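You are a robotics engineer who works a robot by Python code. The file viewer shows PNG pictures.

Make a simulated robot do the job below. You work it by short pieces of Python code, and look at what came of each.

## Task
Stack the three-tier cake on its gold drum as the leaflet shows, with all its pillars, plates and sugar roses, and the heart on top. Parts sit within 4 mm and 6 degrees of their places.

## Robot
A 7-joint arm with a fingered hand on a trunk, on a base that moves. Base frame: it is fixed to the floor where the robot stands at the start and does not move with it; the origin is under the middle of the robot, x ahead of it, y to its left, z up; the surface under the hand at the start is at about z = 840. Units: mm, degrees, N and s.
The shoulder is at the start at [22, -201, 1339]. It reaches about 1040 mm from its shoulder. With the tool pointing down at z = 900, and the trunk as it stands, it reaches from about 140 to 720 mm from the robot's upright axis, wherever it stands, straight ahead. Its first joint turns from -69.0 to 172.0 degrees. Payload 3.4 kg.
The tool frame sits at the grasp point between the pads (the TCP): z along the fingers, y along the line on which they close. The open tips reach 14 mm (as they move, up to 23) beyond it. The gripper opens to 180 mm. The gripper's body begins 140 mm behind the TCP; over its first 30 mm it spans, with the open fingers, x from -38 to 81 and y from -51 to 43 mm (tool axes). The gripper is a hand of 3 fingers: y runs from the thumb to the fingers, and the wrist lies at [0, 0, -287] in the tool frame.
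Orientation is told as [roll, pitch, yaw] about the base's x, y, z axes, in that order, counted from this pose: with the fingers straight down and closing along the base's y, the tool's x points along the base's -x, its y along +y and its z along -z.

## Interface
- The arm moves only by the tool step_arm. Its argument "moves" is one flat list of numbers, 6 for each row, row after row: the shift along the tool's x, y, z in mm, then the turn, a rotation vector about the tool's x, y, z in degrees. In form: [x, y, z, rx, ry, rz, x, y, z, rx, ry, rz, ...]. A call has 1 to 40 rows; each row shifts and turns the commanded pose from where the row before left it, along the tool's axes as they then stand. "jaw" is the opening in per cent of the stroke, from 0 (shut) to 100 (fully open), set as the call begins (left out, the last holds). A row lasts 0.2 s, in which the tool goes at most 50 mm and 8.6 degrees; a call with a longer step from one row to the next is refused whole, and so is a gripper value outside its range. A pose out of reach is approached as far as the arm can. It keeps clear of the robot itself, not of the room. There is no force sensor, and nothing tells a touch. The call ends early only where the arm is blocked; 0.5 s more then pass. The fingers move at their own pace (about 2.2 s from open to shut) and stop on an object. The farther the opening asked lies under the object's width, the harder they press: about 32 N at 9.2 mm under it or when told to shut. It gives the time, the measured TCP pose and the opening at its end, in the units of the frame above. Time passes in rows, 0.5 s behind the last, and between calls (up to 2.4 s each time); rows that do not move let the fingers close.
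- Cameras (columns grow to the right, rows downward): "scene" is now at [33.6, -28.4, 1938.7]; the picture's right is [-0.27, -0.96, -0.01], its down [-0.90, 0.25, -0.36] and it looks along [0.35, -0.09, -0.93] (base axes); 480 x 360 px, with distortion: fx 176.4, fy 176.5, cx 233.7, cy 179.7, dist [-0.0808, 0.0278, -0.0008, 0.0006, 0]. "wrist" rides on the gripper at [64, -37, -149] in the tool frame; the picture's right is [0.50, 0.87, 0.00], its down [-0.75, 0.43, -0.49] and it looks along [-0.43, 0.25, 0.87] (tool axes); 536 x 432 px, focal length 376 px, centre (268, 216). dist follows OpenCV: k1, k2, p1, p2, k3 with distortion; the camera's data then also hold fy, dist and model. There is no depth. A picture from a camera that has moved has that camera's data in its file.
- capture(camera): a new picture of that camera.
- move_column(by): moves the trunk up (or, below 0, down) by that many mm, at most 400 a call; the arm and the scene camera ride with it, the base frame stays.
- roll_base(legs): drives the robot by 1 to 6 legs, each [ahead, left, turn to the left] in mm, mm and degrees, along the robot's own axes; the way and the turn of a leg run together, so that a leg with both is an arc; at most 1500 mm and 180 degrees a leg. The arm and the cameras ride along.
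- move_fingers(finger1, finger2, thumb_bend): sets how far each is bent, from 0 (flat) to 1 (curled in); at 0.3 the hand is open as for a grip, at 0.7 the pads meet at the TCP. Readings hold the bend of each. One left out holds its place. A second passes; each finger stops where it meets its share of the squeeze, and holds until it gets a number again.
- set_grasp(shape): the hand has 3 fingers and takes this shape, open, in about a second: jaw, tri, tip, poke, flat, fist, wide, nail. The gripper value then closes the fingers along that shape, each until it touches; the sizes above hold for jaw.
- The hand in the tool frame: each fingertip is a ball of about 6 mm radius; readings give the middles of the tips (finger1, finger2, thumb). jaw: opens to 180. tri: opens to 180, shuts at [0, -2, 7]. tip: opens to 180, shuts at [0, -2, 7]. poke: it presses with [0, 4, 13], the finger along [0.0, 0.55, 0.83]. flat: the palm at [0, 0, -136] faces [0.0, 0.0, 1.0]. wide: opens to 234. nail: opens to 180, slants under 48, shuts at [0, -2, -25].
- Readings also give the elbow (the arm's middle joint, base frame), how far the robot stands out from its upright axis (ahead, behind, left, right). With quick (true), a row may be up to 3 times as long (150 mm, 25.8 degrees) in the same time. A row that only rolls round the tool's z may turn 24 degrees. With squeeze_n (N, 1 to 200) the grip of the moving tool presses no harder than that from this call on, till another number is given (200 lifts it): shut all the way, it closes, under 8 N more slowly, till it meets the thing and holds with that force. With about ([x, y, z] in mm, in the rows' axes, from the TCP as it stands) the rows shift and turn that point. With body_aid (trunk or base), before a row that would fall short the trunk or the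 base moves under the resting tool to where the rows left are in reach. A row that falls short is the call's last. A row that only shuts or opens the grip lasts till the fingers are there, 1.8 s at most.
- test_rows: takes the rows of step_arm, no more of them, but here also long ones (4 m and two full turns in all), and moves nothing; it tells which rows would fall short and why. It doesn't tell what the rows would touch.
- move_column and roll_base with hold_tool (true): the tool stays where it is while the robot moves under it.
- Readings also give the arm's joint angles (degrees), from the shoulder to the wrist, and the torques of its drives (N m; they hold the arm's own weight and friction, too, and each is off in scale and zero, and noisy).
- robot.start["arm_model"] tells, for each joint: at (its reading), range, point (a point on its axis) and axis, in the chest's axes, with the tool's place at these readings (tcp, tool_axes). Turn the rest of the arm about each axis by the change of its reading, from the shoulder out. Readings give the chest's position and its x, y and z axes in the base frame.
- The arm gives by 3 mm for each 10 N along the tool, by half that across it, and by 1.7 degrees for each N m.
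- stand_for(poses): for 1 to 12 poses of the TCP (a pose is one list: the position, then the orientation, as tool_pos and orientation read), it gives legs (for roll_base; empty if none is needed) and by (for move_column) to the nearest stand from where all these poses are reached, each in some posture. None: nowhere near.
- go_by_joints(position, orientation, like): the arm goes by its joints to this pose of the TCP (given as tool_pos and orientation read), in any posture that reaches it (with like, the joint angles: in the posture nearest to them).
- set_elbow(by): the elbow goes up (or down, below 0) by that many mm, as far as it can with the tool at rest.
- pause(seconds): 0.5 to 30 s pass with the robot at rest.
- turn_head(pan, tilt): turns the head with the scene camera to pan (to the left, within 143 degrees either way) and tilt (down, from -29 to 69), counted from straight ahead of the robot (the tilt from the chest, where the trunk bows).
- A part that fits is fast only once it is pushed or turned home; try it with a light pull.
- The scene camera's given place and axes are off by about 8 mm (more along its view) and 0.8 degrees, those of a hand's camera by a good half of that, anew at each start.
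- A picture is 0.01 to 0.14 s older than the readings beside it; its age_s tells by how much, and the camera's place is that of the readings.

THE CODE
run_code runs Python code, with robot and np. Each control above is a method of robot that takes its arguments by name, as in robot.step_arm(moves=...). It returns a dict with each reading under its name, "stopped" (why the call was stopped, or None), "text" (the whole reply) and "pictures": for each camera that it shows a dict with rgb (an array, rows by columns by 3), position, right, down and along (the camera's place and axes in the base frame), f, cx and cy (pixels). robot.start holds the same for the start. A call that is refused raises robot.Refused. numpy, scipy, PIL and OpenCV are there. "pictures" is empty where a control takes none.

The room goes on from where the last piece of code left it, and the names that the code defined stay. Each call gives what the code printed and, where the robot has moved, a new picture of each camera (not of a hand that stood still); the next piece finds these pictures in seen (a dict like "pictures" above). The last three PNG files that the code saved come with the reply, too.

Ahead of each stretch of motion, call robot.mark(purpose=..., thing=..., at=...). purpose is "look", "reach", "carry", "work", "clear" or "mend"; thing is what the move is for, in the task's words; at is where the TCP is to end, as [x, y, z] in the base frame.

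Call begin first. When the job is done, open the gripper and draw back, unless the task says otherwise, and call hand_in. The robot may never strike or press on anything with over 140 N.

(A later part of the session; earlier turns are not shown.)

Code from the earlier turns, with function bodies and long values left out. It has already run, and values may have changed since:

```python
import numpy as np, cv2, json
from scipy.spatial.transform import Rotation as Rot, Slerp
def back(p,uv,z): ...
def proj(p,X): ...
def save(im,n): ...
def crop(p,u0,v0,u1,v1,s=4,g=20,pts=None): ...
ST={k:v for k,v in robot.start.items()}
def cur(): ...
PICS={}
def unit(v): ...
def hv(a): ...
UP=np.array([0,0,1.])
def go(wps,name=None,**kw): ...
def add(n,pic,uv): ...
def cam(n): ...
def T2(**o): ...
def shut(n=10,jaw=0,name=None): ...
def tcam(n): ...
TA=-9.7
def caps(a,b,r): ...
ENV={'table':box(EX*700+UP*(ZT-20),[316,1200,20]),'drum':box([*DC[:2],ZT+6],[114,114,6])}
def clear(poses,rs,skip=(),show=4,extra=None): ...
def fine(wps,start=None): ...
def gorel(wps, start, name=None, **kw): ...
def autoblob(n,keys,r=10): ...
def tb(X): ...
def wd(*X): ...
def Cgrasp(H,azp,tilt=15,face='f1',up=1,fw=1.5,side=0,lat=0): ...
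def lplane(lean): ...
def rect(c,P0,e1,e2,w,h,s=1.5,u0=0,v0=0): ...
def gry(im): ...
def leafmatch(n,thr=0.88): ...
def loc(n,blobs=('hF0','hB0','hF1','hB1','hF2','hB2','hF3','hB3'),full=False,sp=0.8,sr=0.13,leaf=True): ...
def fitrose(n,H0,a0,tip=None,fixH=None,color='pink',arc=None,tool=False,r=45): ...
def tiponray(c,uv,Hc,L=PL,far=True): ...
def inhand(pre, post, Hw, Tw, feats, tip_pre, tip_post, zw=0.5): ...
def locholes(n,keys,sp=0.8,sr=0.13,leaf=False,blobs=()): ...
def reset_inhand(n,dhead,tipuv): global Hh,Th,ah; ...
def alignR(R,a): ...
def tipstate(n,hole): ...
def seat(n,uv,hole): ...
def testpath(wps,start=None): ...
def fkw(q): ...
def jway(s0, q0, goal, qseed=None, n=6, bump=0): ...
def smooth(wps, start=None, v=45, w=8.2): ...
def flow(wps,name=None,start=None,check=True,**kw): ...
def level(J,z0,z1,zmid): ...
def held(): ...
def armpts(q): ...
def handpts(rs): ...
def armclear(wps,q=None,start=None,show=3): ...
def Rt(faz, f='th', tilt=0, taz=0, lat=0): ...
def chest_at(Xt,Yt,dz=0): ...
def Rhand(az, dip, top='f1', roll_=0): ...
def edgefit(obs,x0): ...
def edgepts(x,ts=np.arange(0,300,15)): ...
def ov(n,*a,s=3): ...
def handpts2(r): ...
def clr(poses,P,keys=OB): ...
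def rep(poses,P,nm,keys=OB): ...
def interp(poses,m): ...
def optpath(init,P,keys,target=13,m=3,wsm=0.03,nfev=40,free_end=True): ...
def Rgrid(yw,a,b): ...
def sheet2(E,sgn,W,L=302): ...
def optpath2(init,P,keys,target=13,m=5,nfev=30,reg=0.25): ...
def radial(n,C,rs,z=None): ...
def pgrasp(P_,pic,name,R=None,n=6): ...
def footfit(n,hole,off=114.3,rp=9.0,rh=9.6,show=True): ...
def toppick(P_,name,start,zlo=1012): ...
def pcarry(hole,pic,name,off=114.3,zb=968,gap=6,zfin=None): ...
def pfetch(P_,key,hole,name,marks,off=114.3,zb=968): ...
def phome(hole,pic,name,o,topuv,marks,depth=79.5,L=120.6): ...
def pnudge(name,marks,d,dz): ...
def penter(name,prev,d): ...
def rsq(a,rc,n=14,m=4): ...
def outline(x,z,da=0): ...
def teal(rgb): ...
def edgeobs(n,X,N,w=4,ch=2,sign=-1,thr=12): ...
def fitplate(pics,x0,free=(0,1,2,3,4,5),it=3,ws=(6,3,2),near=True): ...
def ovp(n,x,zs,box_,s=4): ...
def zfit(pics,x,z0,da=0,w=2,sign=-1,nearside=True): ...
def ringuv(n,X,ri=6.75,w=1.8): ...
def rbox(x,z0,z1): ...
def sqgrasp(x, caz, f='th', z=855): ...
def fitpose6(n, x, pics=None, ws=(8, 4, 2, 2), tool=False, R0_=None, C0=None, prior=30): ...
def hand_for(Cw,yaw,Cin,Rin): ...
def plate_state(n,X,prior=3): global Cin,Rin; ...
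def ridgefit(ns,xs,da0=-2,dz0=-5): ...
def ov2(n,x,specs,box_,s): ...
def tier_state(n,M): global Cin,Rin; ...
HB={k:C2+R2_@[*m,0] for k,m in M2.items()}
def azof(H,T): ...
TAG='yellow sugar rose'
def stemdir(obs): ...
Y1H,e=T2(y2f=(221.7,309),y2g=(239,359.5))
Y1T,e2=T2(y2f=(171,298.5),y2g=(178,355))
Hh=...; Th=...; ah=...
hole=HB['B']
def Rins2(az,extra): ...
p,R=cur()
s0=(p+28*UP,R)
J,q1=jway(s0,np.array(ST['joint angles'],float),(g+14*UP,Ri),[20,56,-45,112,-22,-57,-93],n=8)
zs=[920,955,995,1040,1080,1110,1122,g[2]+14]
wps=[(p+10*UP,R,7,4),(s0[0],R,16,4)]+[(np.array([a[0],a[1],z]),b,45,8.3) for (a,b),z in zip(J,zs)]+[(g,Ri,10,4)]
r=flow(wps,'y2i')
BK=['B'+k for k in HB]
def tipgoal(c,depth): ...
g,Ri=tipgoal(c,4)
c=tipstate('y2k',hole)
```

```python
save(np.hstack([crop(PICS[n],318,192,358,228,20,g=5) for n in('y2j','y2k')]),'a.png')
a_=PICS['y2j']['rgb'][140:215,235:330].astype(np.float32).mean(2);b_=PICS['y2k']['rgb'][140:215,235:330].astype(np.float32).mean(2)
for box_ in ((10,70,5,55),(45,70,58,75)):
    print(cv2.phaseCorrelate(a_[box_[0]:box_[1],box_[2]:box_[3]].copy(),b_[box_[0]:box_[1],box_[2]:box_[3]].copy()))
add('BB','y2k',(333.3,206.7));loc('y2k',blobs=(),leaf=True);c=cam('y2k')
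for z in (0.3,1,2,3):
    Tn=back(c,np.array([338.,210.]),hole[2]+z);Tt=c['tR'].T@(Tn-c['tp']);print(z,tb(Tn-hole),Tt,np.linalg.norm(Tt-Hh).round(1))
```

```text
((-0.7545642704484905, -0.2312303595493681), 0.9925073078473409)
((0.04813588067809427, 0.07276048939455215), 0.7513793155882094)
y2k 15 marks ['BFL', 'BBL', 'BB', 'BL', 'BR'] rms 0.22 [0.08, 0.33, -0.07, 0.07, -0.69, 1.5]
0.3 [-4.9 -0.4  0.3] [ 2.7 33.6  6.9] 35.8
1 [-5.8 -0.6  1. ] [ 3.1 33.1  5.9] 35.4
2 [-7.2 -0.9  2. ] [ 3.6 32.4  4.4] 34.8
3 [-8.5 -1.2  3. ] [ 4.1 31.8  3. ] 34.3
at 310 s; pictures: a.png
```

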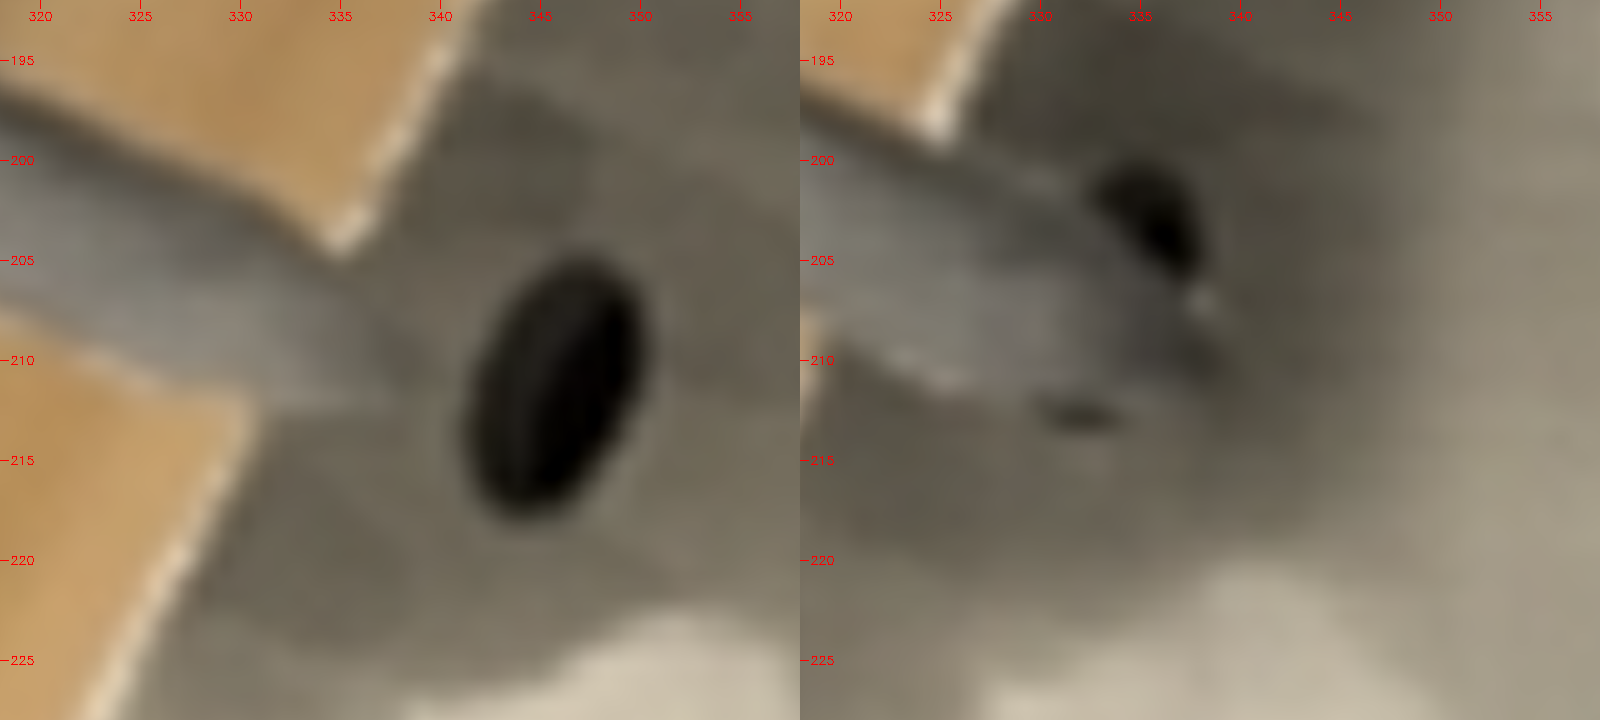

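```python
Tn=back(c,np.array([337.6,209.6]),hole[2]+0.2);Th=c['tR'].T@(Tn-c['tp']);ah=unit(Th-Hh);print(tb(Tn-hole),Th,c['tR']@ah)
d=(hole-Tn)*[1,1,0];d=d+0.5*unit(d);p,R=cur()
robot.mark(purpose='mend',thing=TAG,at=(p+d-4.5*UP).round(1).tolist())
go([(p+2.5*UP+0.3*d,R,3,3),(p+2.2*UP+d,R,3,3),(p+d-4.5*UP,R,2.5,3)],'y2l')
locholes('y2l',[k for k in BK if k!='BB'],leaf=True);c=tipstate('y2l',hole)
save(np.hstack([crop(PICS[n],230,135,360,235,6,g=10) for n in('y2k','y2l')]),'a.png')
```

```text
[-4.4 -0.4  0.2] [ 2.6 33.6  7.4] [-0.2  0.  -1. ]
t 312.0 pos [582.2, -65.9, 1078.1] ori [-75.6, -1.9, 67.9] open 24.9 stop None 
  q [83.3, 63.5, -121.0, 111.6, -18.9, -63.0, -58.3] bend [0.66, 0.66, 0.64]
  err [-2.5 -0.6 -0.4] [ 0.  0. -0.]
y2l 13 marks ['BFL', 'BL', 'BR'] rms 0.23 [0.09, 0.35, -0.07, 1.7, -0.3, 1.17]
tip rel hole: along view -0.36 across -0.25 up -5.03 axis [-0.22, 0.046, -0.975]
at 312 s; pictures: scene, wrist, a.png
```

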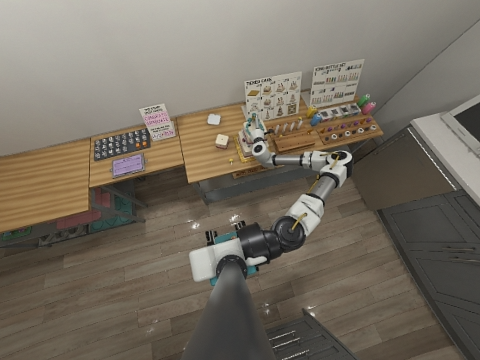

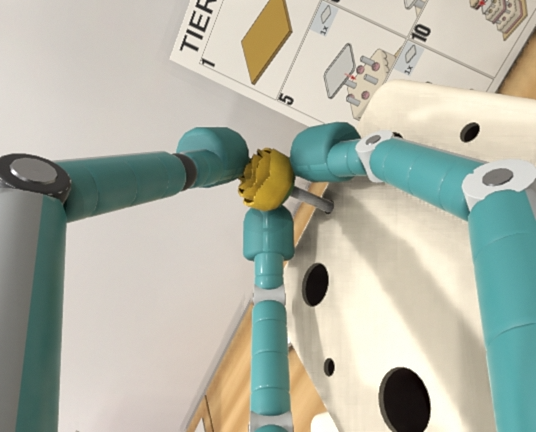

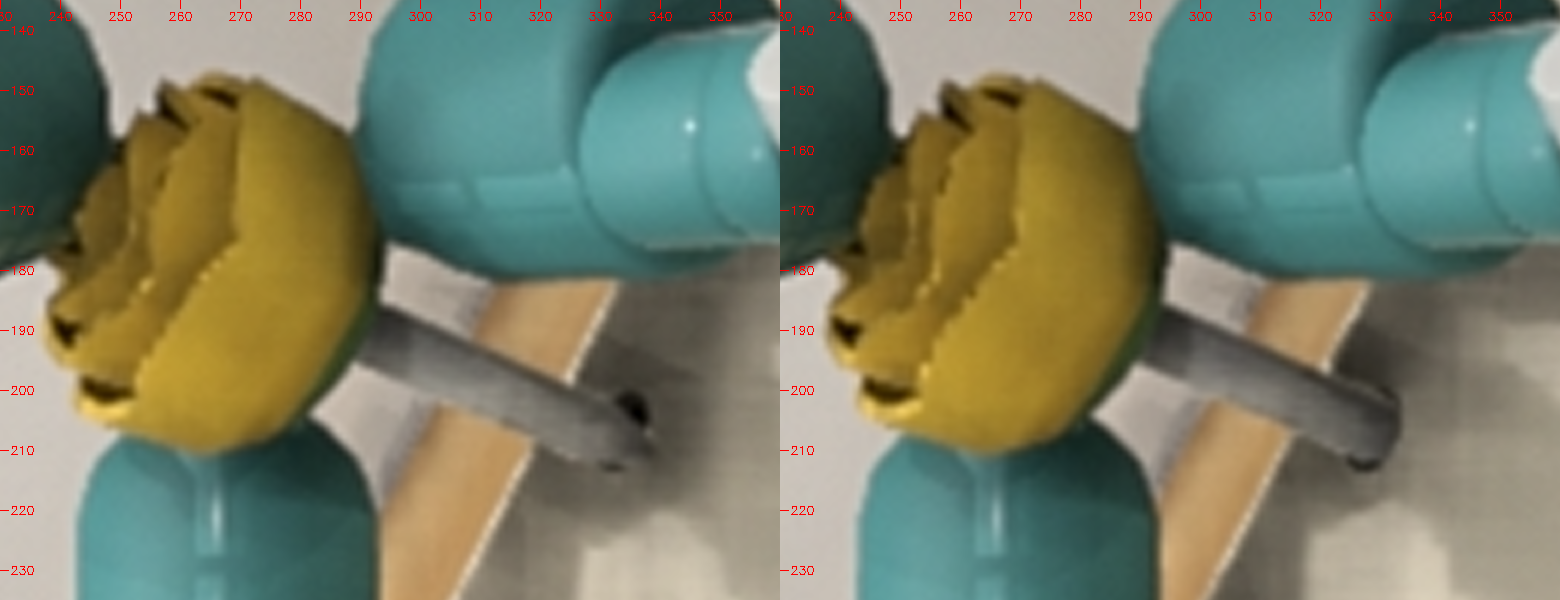

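```python
a=c['tR']@ah;bk=unit(a*[1,1,0]);p,R=cur();clear([(c['tp']+5*bk-5.5*UP,c['tR'])],17)
robot.mark(purpose='carry',thing=TAG,at=(p+5*bk-5.5*UP).round(1).tolist())
go([(p+2.5*bk-1.5*UP,R,2,3),(p+5.5*bk-5.5*UP,R,2,3)],'y2m')
locholes('y2m',[k for k in BK if k!='BB'],leaf=True);c=cam('y2m');print('head rel hole',tb(c['tp']+c['tR']@Hh-hole));clear([(c['tp'],c['tR'])],24)
save(np.hstack([crop(PICS[n],230,135,360,235,6,g=10) for n in('y2l','y2m')]),'a.png')
```

```text
clear [(-1.4, 'tierM', 'f1mid', 0), (66.9, 'plateK', 'f1mid', 0), (76.9, 'pBL', 'f2pad', 0), (77.2, 'pFR', 'f1prox', 0)] of 1
t 314.0 pos [579.3, -64.9, 1071.7] ori [-75.6, -1.9, 68.0] open 24.1 stop None 
  q [82.4, 63.5, -121.2, 111.7, -19.9, -63.5, -57.7] bend [0.66, 0.66, 0.64]
  err [ 2.5 -0.1 -0.9] [ 0.  -0.   0.1]
y2m 13 marks ['BFL', 'BL', 'BR'] rms 0.23 [0.11, 0.36, -0.14, 0.79, -0.02, 1.3]
head rel hole [ 3.7  0.  23.6]
  clear [(-5.0, 'tierM', 'f1mid', 0), (63.3, 'plateK', 'f1mid', 0), (72.6, 'pBL', 'f2pad', 0), (73.7, 'pBR', 'f1pad', 0)] of 1
at 314 s; pictures: scene, wrist, a.png
```

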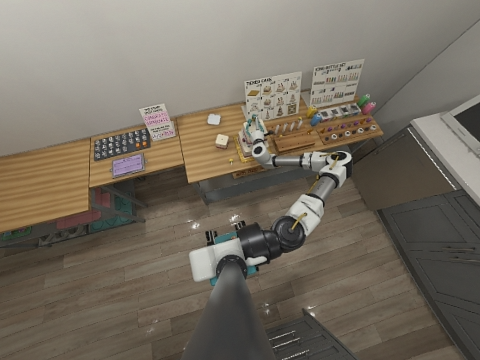

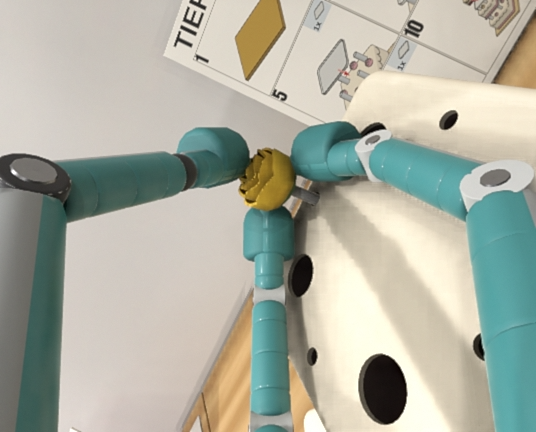

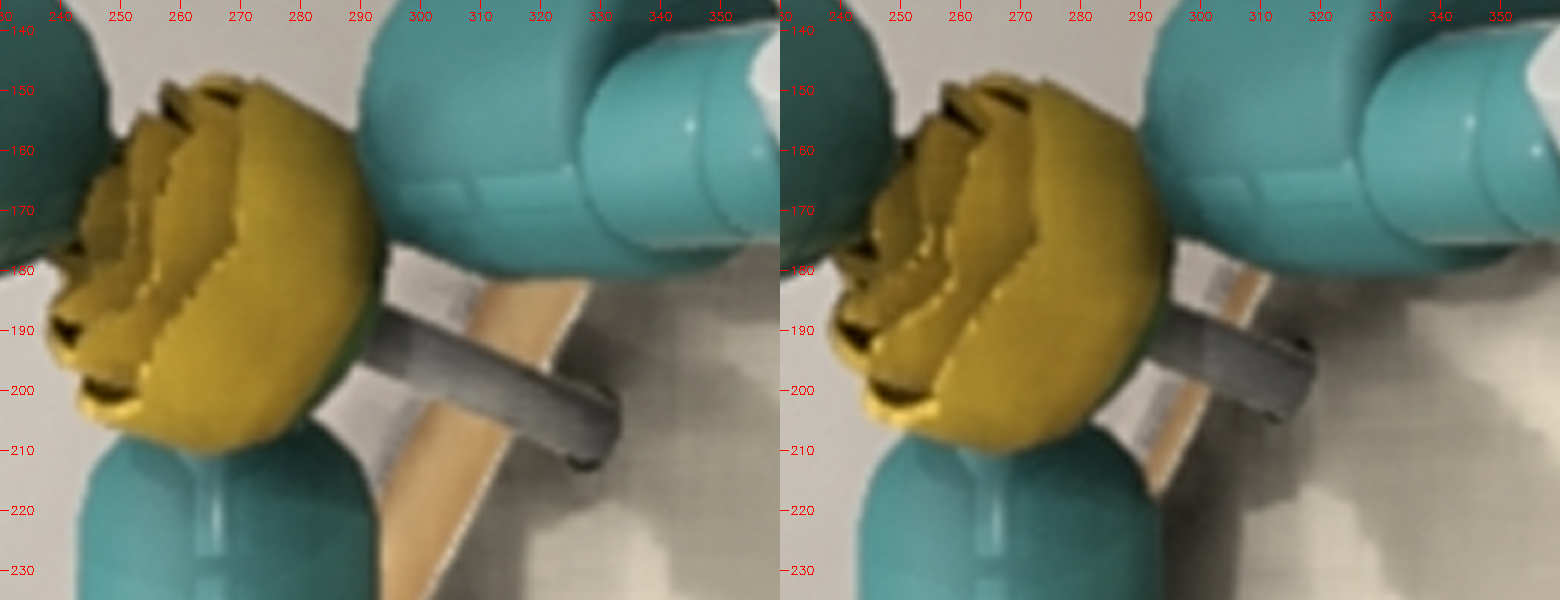

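```python
def release(name,pitch=4,marks=None):
    p,R=cur();bk=-unit(R[:,2]*[1,1,0]);ax=np.cross(UP,-bk);Rp=lambda a:Rot.from_rotvec(ax*np.radians(a)).as_matrix()@R;g2=p+15*bk+9*UP
    robot.mark(purpose='clear',thing=TAG,at=g2.round(1).tolist())
    go([(p+0.7*UP,Rp(pitch*0.6),2,8),(p+2*UP,Rp(pitch),2,8),(p+3*UP,Rp(pitch),2,3),(p+3.5*UP+2*bk,Rp(pitch),3,3),(g2,Rp(pitch),7,3)],name,jaw=16)
    locholes(name,marks,leaf=True);c=cam(name);u=proj(c,hole+10.5*UP)
    save(crop(PICS[name],int(u[0])-70,int(u[1])-60,int(u[0])+70,int(u[1])+60,6,g=10,pts=[u]),'a.png')
release('y2n',4,[k for k in BK if k!='BB'])
```

```text
t 315.9 pos [565.4, -59.6, 1082.0] ori [-71.6, -2.2, 67.7] open 35.8 stop None 
  q [84.9, 65.7, -120.6, 116.8, -13.5, -63.4, -62.8] bend [0.62, 0.62, 0.62]
  err [ 0.1 -0.2  1.3] [ 0.3 -0.1 -0.2]
y2n 14 marks ['BFL', 'BL', 'BR', 'BF'] rms 0.23 [0.07, 0.27, -0.01, 0.82, 0.49, 0.97]
at 316 s; pictures: scene, wrist, a.png
```

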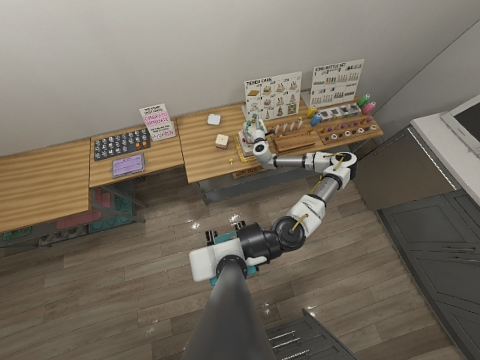

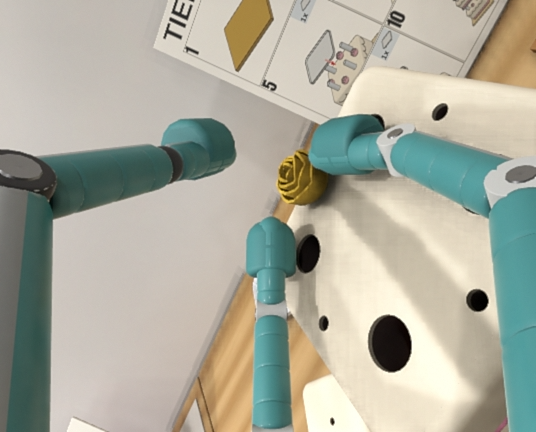

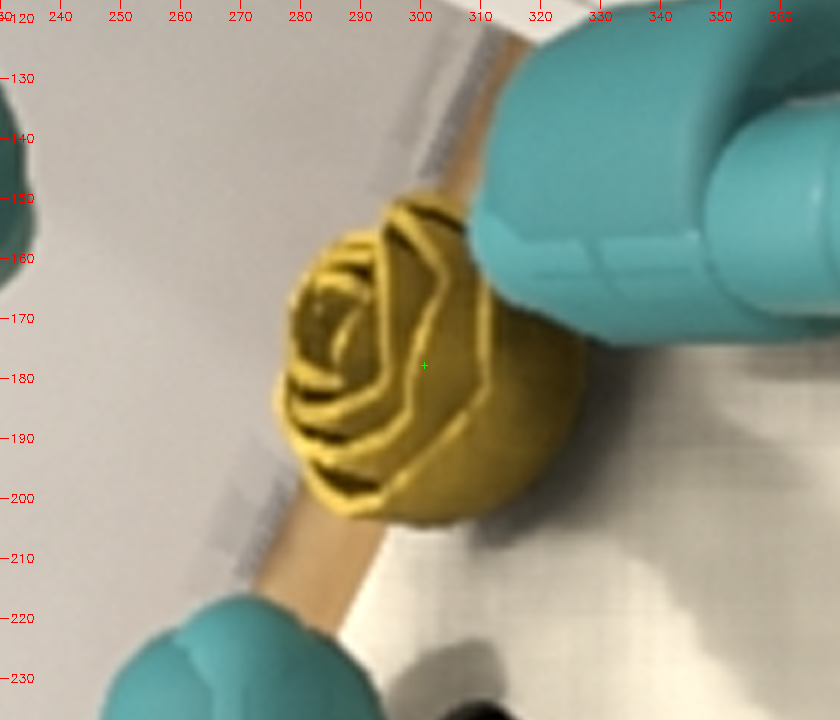

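```python
print(seat('y2n',np.array([301.5,177.]),hole));ENV['yB']=caps(hole+10*UP,hole+11*UP,13.5)
XT3=fitplate(['m2g','y2f','y2g','t1b'],[611.3,235.7,-30,39,10,897],free=(2,3,4),near=False);ENV['tier3']=rbox(XT3,840,900)
G=Cgrasp(Y1H,azof(Y1H,Y1T),20,'th',up=1.3,fw=0.7);pre=G[0]-42*G[1][:,2]
clear([G,(pre,G[1])],21.5,skip=('Y1',),show=5)
p,R=cur();s0=(p+22*UP,R);J,q1=jway(s0,np.array(ST['joint angles'],float),(pre,G[1]),[65,30,-75,76,72,-102,-137],n=6)
for x in J: print(tb(x[0]).round(),tb(x[1][:,2]).round(2))
pts=[(565,90,1108),(560,160,1085),(545,205,1045),(520,220,995),(497,217,945)]
wps=[(s0[0],R,16,5)]+[(wd(*a),b[1],45,8) for a,b in zip(pts,J)]+[(pre,G[1],25,7)]
clear(fine(wps)[2:],22,show=5);armclear(wps+[G]);testpath(wps+[G])
```

```text
head centre over the top 10.3, off axis px [-0.4  1. ]
10.253686459001726
[611.3, 235.7, -30.16, 39.32, 11.15, 897.0] {'m2g': 20, 'y2f': 34, 'y2g': 12, 't1b': 38} med 0.19
  clear [(1.8, 'table', 'thball', 0), (12.1, 'tier3', 'thprox', 0), (27.8, 'plateK', 'cam', 0), (33.2, 'drum', 'f1pad', 0), (33.6, 'tierM', 'cam', 0)] of 2
  goal q [  67.   24.  -72.   68.   80. -104. -139.] err 0.1
[ 609.    1. 1088.] [ 0.8 -0.4 -0.4]
[ 626.  -14. 1057.] [ 0.7 -0.5 -0.5]
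[ 618.   -2. 1013.] [ 0.5 -0.5 -0.7]
[588.  41. 962.] [ 0.2 -0.4 -0.9]
[538. 116. 920.] [-0.1 -0.3 -1. ]
[475. 213. 901.] [-0.3 -0.  -0.9]
  clear [(17.5, 'yB', 'f1ball', 1), (23.8, 'tier3', 'thmid', 50), (28.1, 'tierM', 'f1pad', 0), (29.0, 'Y1', 'thball', 50), (41.1, 'table', 'thball', 50)] of 51
  arm [(57.1, 'tierM', 3, 30), (90.6, 'yB', 3, 30), (98.2, 'plateK', 5, 30)] q [  74.   26.  -92.   69.   93.  -91. -138.] ikerr 0.0
['every row is in reach', 'fingertips at the last pose, as now bent (base frame): [[471.0, 112.0, 860.0], [478.0, 155.0, 859.0], [509.0, 128.0, 846.0]]']
at 316 s; pictures: scene, wrist
```

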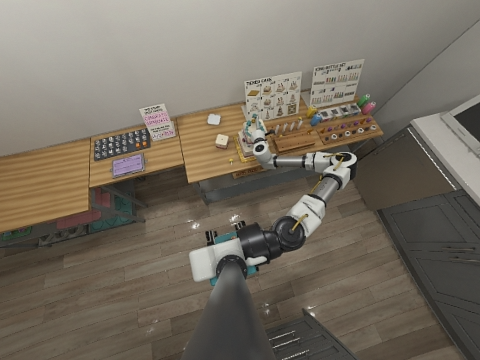

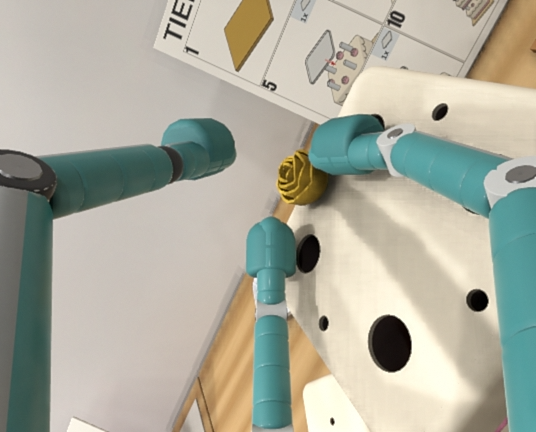

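```python
robot.mark(purpose='reach',thing=TAG,at=G[0].round(1).tolist())
r=flow(wps,'y1f',jaw=13.5)
if r:
    autoblob('y1f',['c0'],r=7);loc('y1f',blobs=(),leaf=False);c=cam('y1f');save(crop(PICS['y1f'],200,70,380,230,5.5,g=10,pts=[proj(c,Y1H),proj(c,Y1T)]),'a.png')
```

```text
t 319.9 pos [502.4, 130.4, 901.8] ori [19.8, 0.0, 82.4] open 31.1 stop None 
  q [77.4, 25.5, -91.3, 69.9, 94.6, -94.1, -137.1] bend [0.63, 0.63, 0.63]
  rows 17 err [-2.   0.3  0.3] [-0.  -0.2  0.6] elbow [258.2, -1.8, 1258.8]
y1f no landmarks
at 320 s; pictures: scene, wrist, a.png
```

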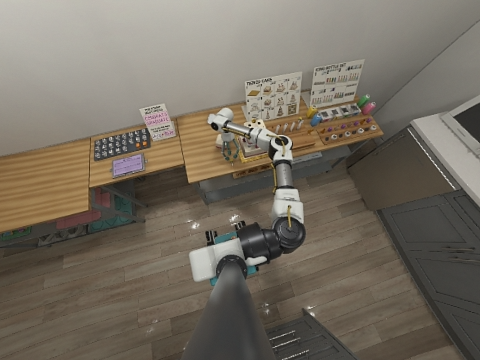

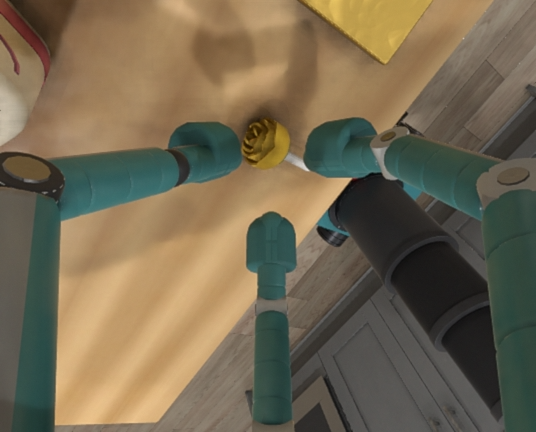

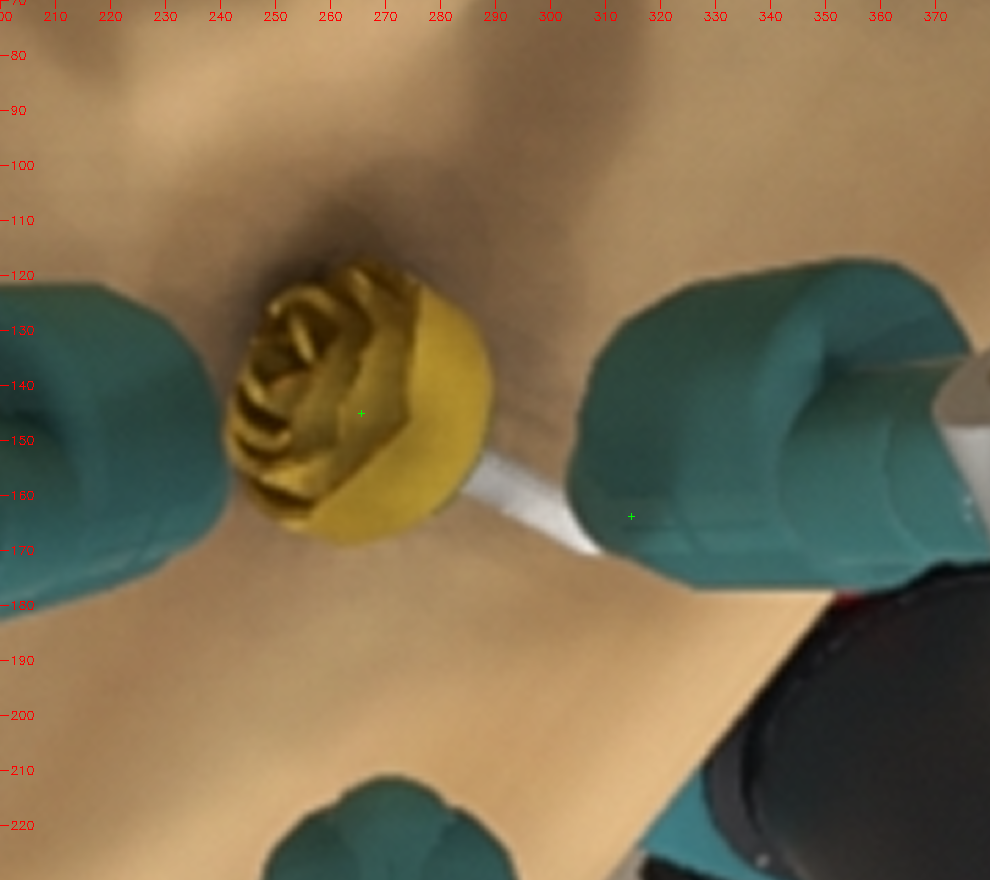

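```python
import inspect
c=cam('y1f');print(list(PICS.keys())[-25:])
print(Y1H,Y1T,proj(c,Y1H),proj(c,Y1T),G)
save(crop(PICS['y1f'],0,0,536,432,2,g=40,pts=[proj(c,Y1H),proj(c,Y1T)]),'a.png')
save(crop(PICS['y1f'],220,100,360,210,7,g=10,pts=[proj(c,Y1H),proj(c,Y1T)]),'b.png')
```

```text
['k1b', 'k1c', 'k1d', 'k1e', 'k1f', 'k1g', 'k1h', 'k1i', 'm2a', 'm2b', 'm2c', 'm2d', 'm2e', 'm2f', 'm2g', 'y2f', 'y2g', 'y2h', 'y2i', 'y2j', 'y2k', 'y2l', 'y2m', 'y2n', 'y1f']
[488.4 132.4 853.8] [451.2 137.8 849.4] [265.6 145.1] [314.7 163.8] (array([490.2, 132.2, 862. ]), array([[-0.1, -0.9, -0.3],
       [-1. ,  0.1,  0. ],
       [ 0. ,  0.3, -0.9]]))
at 320 s; pictures: a.png, b.png
```

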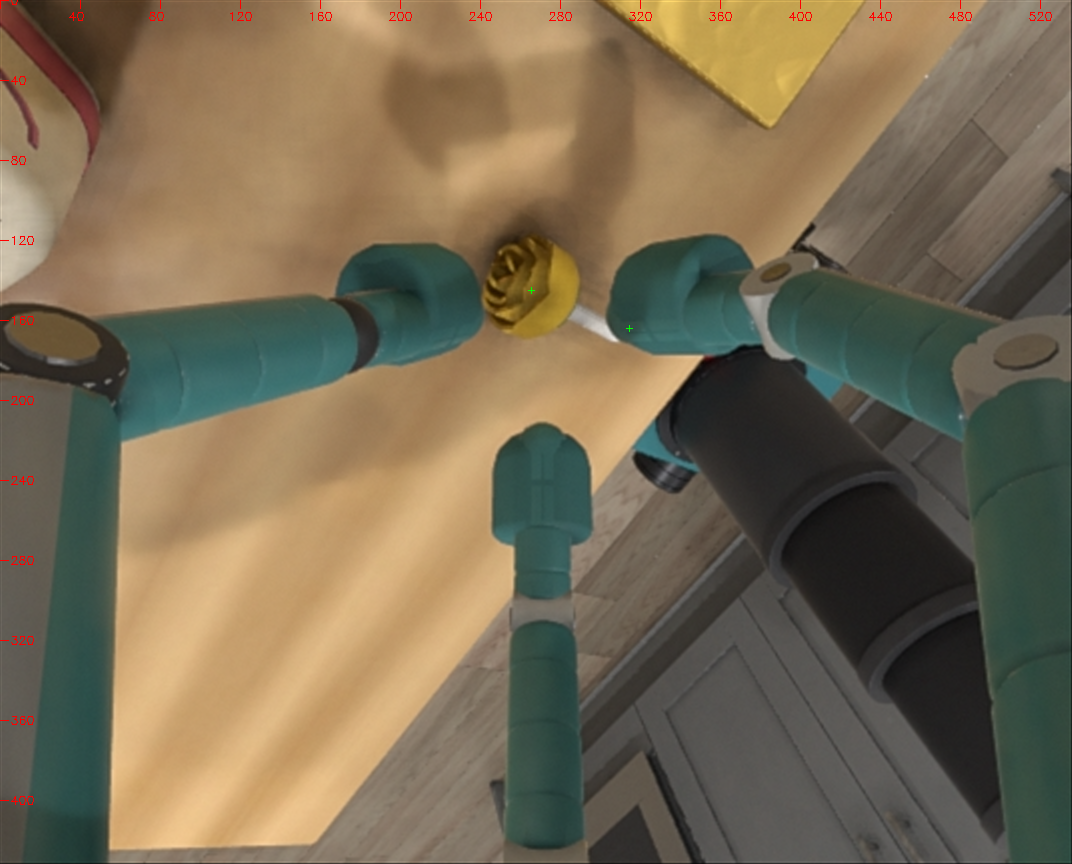

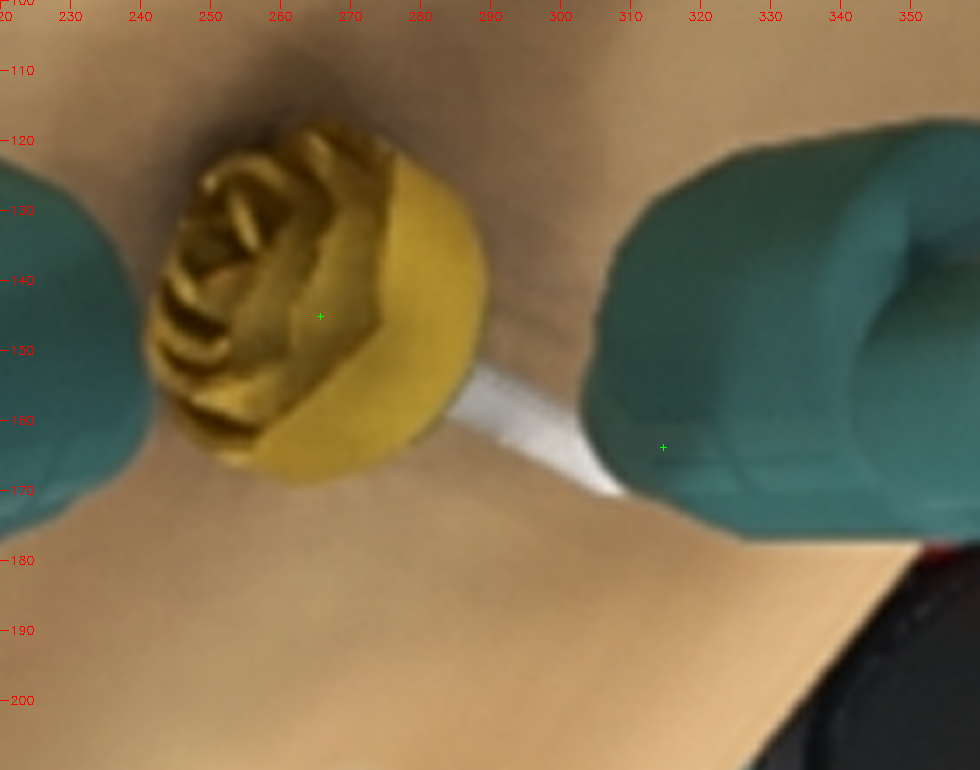

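```python
c=cam('y1f')
Hn=back(c,(265.3,143.2),853.8);print(tb(Hn),tb(Y1H))
for uv in [(286.5,156.3),(300,164),(306,167.7)]:
    for z in (850,852,853.8):
        X=back(c,uv,z);print(uv,z,tb(X),azof(Hn,X)-TA,np.linalg.norm(X-Hn))
print(azof(Y1H,Y1T)-TA)
```

```text
[459.9 212.  853.8] [459.1 212.8 853.8]
(286.5, 156.3) 850 [441.6 214.8 850. ] 171.29210047551106 18.98676440625087
(286.5, 156.3) 852 [442.9 214.2 852. ] 172.74084490022202 17.29123239465392
(286.5, 156.3) 853.8 [444.1 213.6 853.8] 174.26219871005543 15.943467281220329
(300, 164) 850 [430.7 215.6 850. ] 173.02096700738696 29.715937469986677
(300, 164) 852 [432.1 214.9 852. ] 173.98584665620874 28.012329360270275
(300, 164) 853.8 [433.4 214.3 853.8] 174.94813573676197 26.596172156916765
(306, 167.7) 850 [425.5 216.1 850. ] 173.22031579506813 34.859476949711706
(306, 167.7) 852 [427.  215.4 852. ] 174.04291302607388 33.12499001310589
(306, 167.7) 853.8 [428.4 214.8 853.8] 174.85309841499827 31.66430462230374
181.5271543444774
at 320 s; pictures: none, as the robot has not moved
```

```python
L=[]
for n,p in PICS.items():
    if 'tp' not in p or p['rgb'].shape[0]!=432: continue
    c=cam(n);d=(Y1H-c['position'])@c['along']
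    if d<50: continue
    u=proj(c,Y1H)
    if 20<u[0]<516 and 20<u[1]<412: L.append((round(d),n,u.round()))
L.sort(key=lambda x:x[0]);print([(a,b) for a,b,_ in L])
ims=[]
for d,n,u in L[:24]:
    r=int(40*376/d*1.1);c=cam(n)
    im=crop(PICS[n],u[0]-r,u[1]-r,u[0]+r,u[1]+r,120/r,g=0,pts=[proj(c,Y1H),proj(c,Y1T),proj(c,Hn+36.8*unit(back(c,(300,164),852)-Hn)) if n=='y1f' else proj(c,Y1H)])
    im=cv2.resize(im,(240,240));cv2.putText(im,n,(5,15),0,0.5,(255,0,0),1);ims.append(im)
while len(ims)%6: ims.append(np.zeros_like(ims[0]))
save(np.vstack([np.hstack(ims[i:i+6]) for i in range(0,len(ims),6)]),'a.png')
```

```text
[(134, 'p1c'), (135, 'p1b'), (163, 'y1d'), (181, 'p1a'), (201, 'y1f'), (204, 'y1e'), (212, 'y1a'), (227, 'y2d'), (239, 'y2g'), (239, 'y2h'), (255, 'p1g'), (255, 'p1h'), (260, 'p1f'), (263, 'p1e'), (269, 'y2e'), (273, 'p1d'), (277, 'y2f'), (297, 'p4h'), (308, 'p4g'), (401, 't1a')]
at 320 s; pictures: a.png
```

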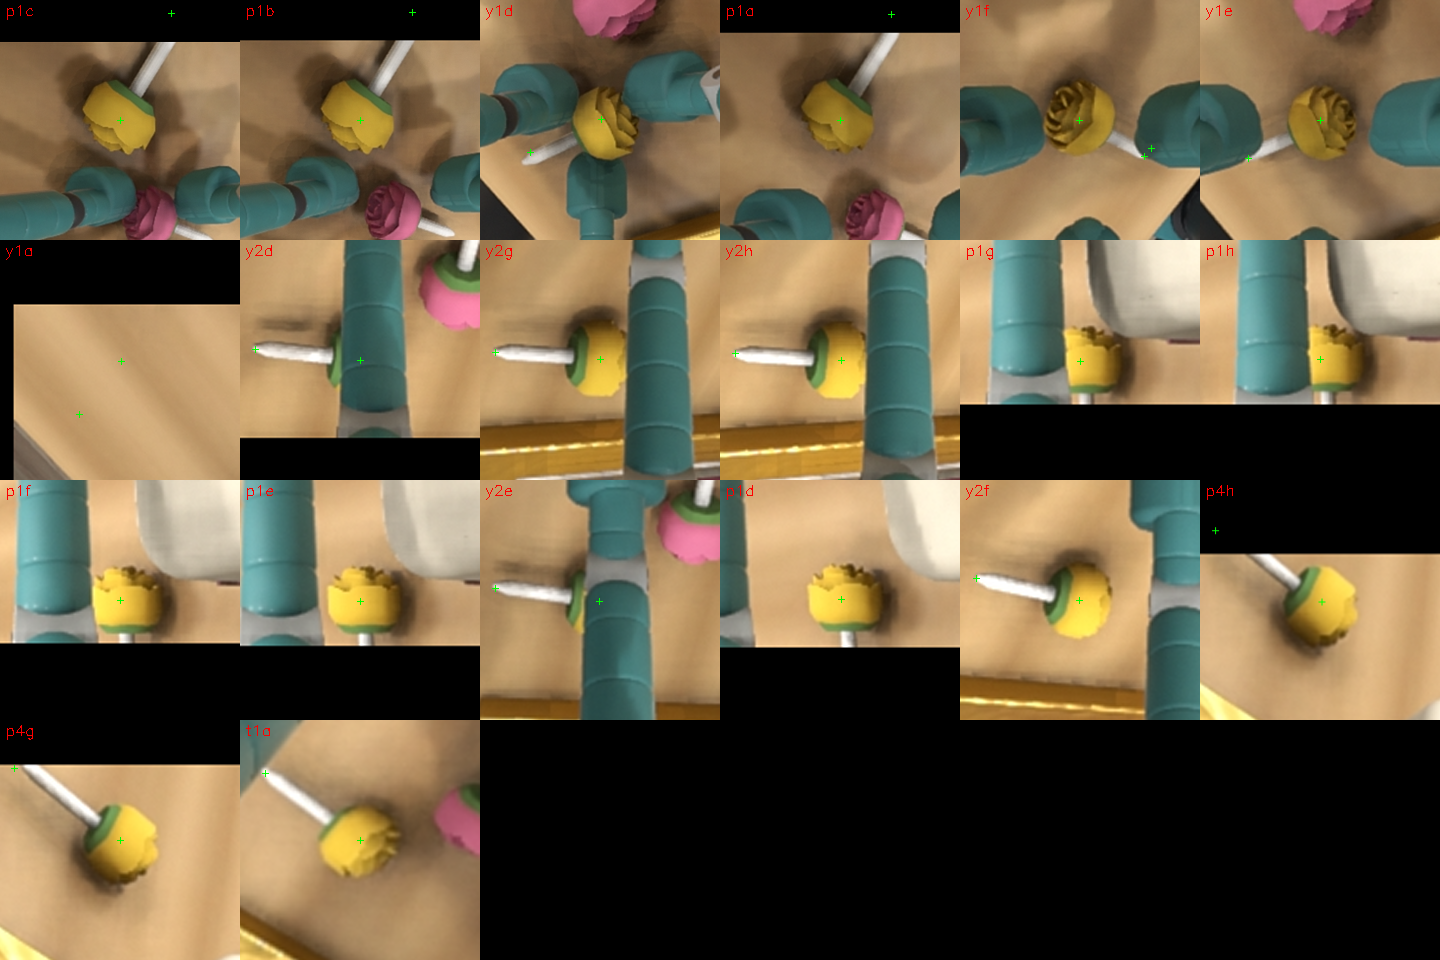

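```python
c=cam('y1f')
for n in ['y2f','y2h','t1a','p4g','y1e','y1d']:
    cc=cam(n);u=proj(cc,Y1T);print(n,tb(cc['position']))
    for z in (845,850,855,860):
        X=back(cc,u,z);a=proj(c,Hn);b=proj(c,X);print('   ',z,tb(X),np.linalg.norm(X-Y1H).round(1),b,'slope',np.degrees(np.arctan2(*(b-a)[::-1])).round(1))
print(np.degrees(np.arctan2(167.7-143.2,306-265.3)),tb(c['position']))
```

```text
y2f [ 353.5  408.4 1035.7]
    845 [423.1 207.2 845. ] 37.6 [314.5 153. ] slope 11.2
    850 [421.3 212.5 850. ] 38.1 [314.7 165.4] slope 24.1
    855 [419.4 217.8 855. ] 40.0 [315.  177.8] slope 34.9
    860 [417.6 223.  860. ] 43.2 [315.3 190.4] slope 43.3
y2h [377.7 415.5 988.6]
    845 [422.9 205.4 845. ] 38.1 [316.5 150.7] slope 8.3
    850 [421.3 212.7 850. ] 38.0 [314.5 165.7] slope 24.6
    855 [419.7 220.  855. ] 40.1 [312.4 180.7] slope 38.5
    860 [418.1 227.4 860. ] 43.9 [310.4 195.7] slope 49.3
t1a [ 536.4  481.1 1229.4]
    845 [420.2 208.7 845. ] 40.2 [316.5 156.8] slope 14.8
    850 [421.7 212.3 850. ] 37.7 [314.5 164.8] slope 23.8
    855 [423.2 215.8 855. ] 36.1 [312.3 173.2] slope 32.5
    860 [424.7 219.4 860. ] 35.6 [310.2 181.7] slope 40.6
p4g [ 352.1  -55.  1070.9]
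    845 [422.9 217.1 845. ] 37.6 [305.2 166.3] slope 30.1
    850 [421.3 211.1 850. ] 38.1 [316.1 163.5] slope 21.8
    855 [419.7 205.1 855. ] 40.2 [327.4 160.6] slope 15.6
    860 [418.2 199.1 860. ] 43.7 [339.4 157.5] slope 10.9
y1e [ 542.4  265.8 1036.4]
    845 [418.6 210.6 845. ] 41.5 [316.5 160.1] slope 18.3
    850 [421.9 212.  850. ] 37.5 [314.5 164.4] slope 23.3
    855 [425.1 213.5 855. ] 34.1 [312.3 168.9] slope 28.6
    860 [428.3 214.9 860. ] 31.5 [310.  173.5] slope 34.1
y1d [530.5 267.1 991.3]
    845 [418.1 210.1 845. ] 42.1 [317.6 159.8] slope 17.6
    850 [422.  212.1 850. ] 37.4 [314.3 164.4] slope 23.4
    855 [425.8 214.  855. ] 33.4 [310.9 169.2] slope 29.7
    860 [429.6 216.  860. ] 30.3 [307.3 174.2] slope 36.5
31.0464940623083 [ 557.7  158.5 1024.8]
at 320 s; pictures: none, as the robot has not moved
```

```python
Y1H=0.7*Hn+0.3*Y1H;Y1T=Y1H+37.5*hv(176+TA)-3*UP
G=Cgrasp(Y1H,176+TA,20,'th',up=1.3,fw=0.7)
wps=[(G[0]-14*G[1][:,2],G[1],14,3),(G[0],G[1],7,3)]
clear(fine(wps),6+1.17*13.5,skip=('Y1',))
robot.mark(purpose='reach',thing=TAG,at=G[0].round(1).tolist())
go(wps,'y1g')
c=cam('y1g');u=proj(c,Y1H)
save(crop(PICS['y1g'],180,110,380,270,5,g=10,pts=[u,proj(c,Y1T)]),'a.png');print(u,proj(c,Y1T))
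```

```text
clear [(1.7, 'table', 'thball', 5), (15.2, 'tier3', 'thprox', 5), (19.3, 'plateK', 'cam', 5), (24.1, 'tierM', 'cam', 3)] of 6
t 321.7 pos [490.7, 131.3, 862.2] ori [20.1, 0.0, 76.0] open 31.1 stop None 
  q [74.8, 26.4, -92.8, 69.9, 94.9, -89.7, -132.1] bend [0.63, 0.63, 0.63]
  err [ 0.1 -0.   0.2] [ 0.   0.1 -0.3]
[269.2 178. ] [328.5 196.6]
at 322 s; pictures: scene, wrist, a.png
```

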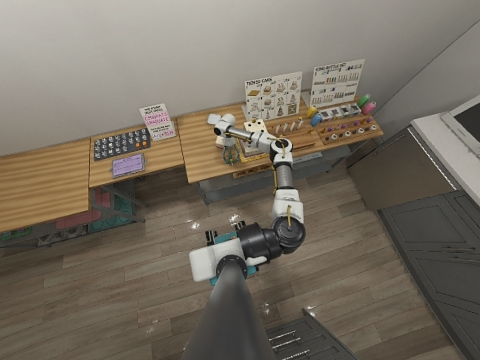

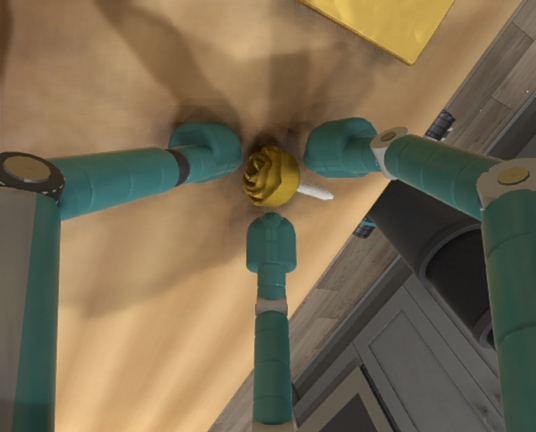

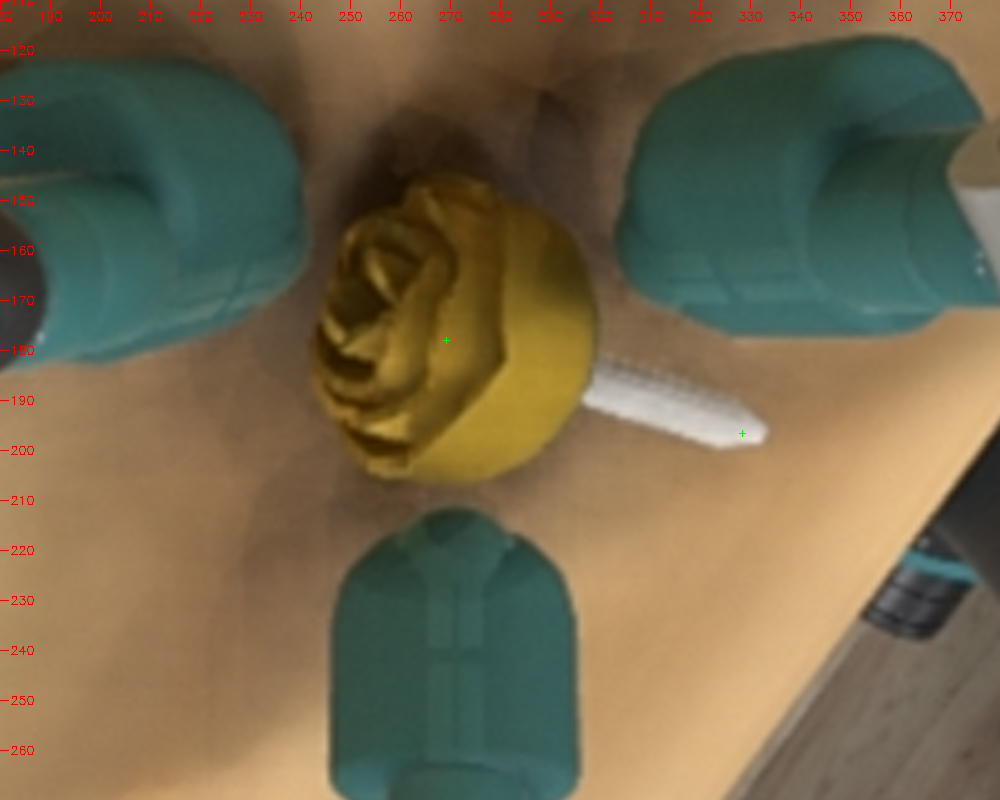

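```python
shut(6,0,'y1h')
save(np.hstack([crop(PICS[n],220,120,350,240,6,g=10) for n in('y1g','y1h')]),'a.png')
```

```text
t 322.8 pos [490.7, 131.4, 862.0] ori [20.1, -0.1, 76.0] open 22.6 stop None 
  q [74.8, 26.3, -92.8, 69.8, 94.8, -89.7, -132.1] bend [0.66, 0.66, 0.65]
  tips [[13.6, 9.0, 7.6], [-13.5, 9.7, 6.4], [-0.5, -15.8, 6.6]]
at 323 s; pictures: scene, wrist, a.png
```

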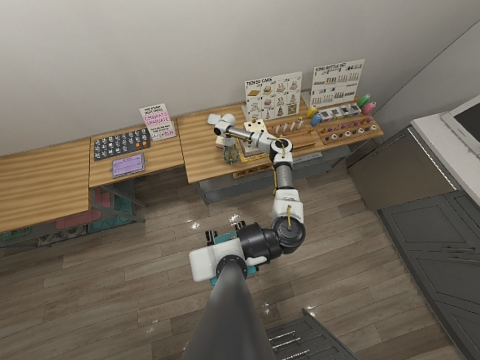

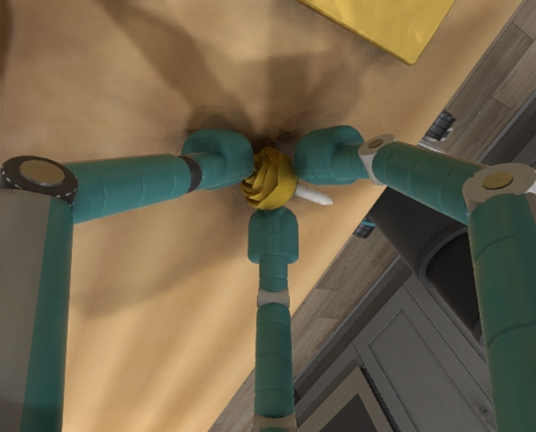

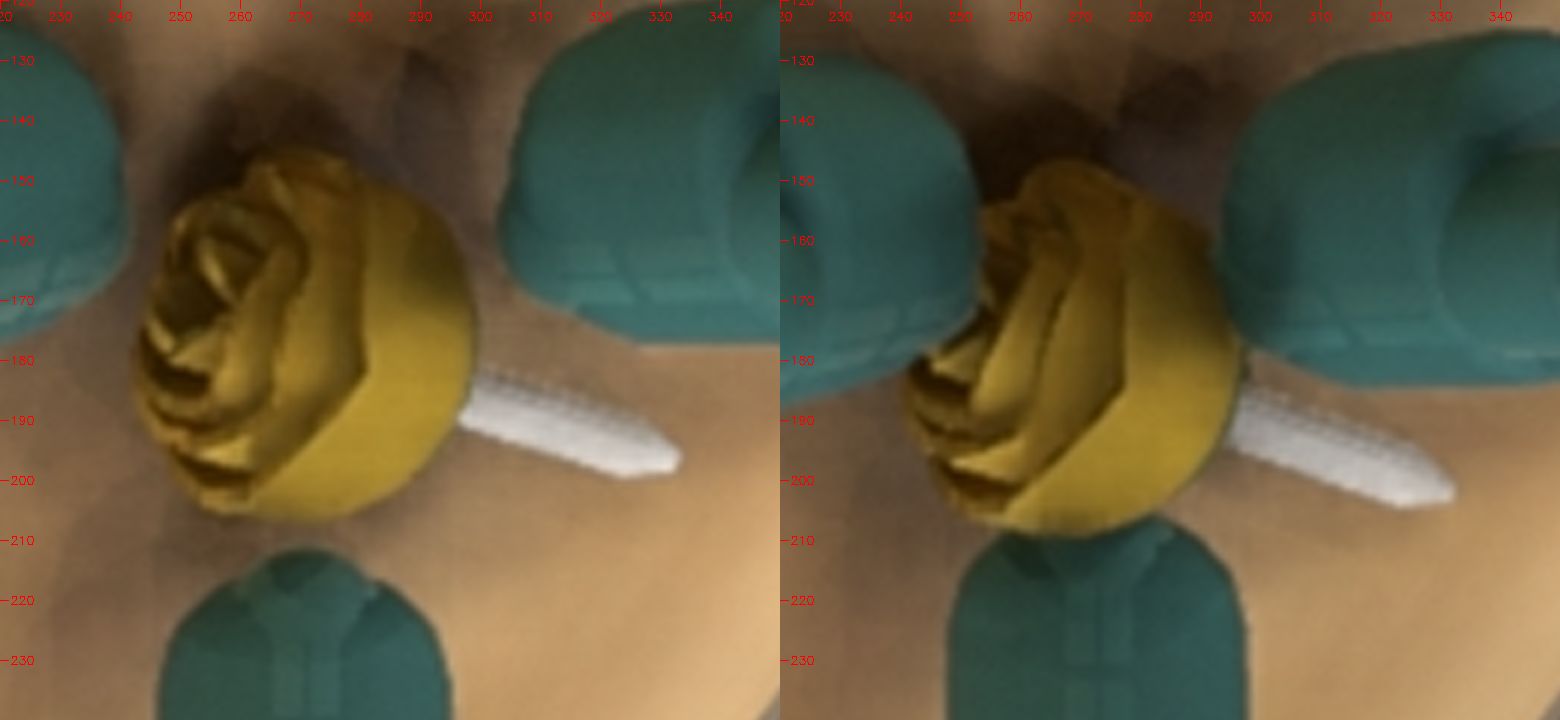

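```python
c=cam('y1g');Y1Hn=back(c,(270.7,175.8),853.8);print(tb(Y1Hn))
for n in ['y2f','y2h','t1a','p4g']:
    X,e=T2(**{'y1g':(333.2,196.5),n:proj(cam(n),wd(421.5,211.8,849.4))});print(n,tb(X),e,np.linalg.norm(X-Y1Hn))
for L in (35.5,36.8,38.3,39.5): print(L,tb(tiponray(c,(333.2,196.5),Y1Hn,L)))
feats=[((280.7,182.5),(277.3,184),1),((261.5,203),(257.5,207.3),1),((280.3,152),(278,154),1),((258.5,186),(253.5,187.5),1),((262,196),(257,197.3),1)]
H1,T1,a1=inhand('y1g','y1h',Y1Hn,wd(421.5,211.8,849.4),feats,(333.2,196.5),(332.3,202.2))
ct=tcam('y1h')
for L in (35.5,36.8,38.3):
    T=tiponray(ct,(332.3,202.2),H1,L);print(L,T,np.degrees(np.arccos(unit(T-H1)[2])))
```

```text
[459.6 211.  853.8]
y2f [420.6 213.8 851.5] 0.4 39.13227914315086
y2h [420.6 214.  851.2] 0.9 39.116185057349156
t1a [421.8 213.4 852.3] 1.2 37.83849694424624
p4g [420.9 212.8 850.4] 3.0 38.84156777596419
35.5 [424.1 211.7 855.7]
36.8 [422.8 212.4 854.2]
38.3 [421.3 213.2 852.6]
39.5 [420.2 213.8 851.4]
before [ 1.2 -1.1  8.5] [ 1.8 34.6 23.1] (triangulated [ 3.3 33.1 25.7] ) after [-0.2 -1.6  8.2] [-0.1 34.9 20.4] turn [-3.6 -0.4  0.6] angle to z 71.4 res 1.12
35.5 [ 1.5 33.  16. ] 77.23785547085586
36.8 [ 0.8 33.8 18. ] 74.4811195899491
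38.3 [ 0.  34.7 20.2] 71.74377084935398
at 323 s; pictures: none, as the robot has not moved
```

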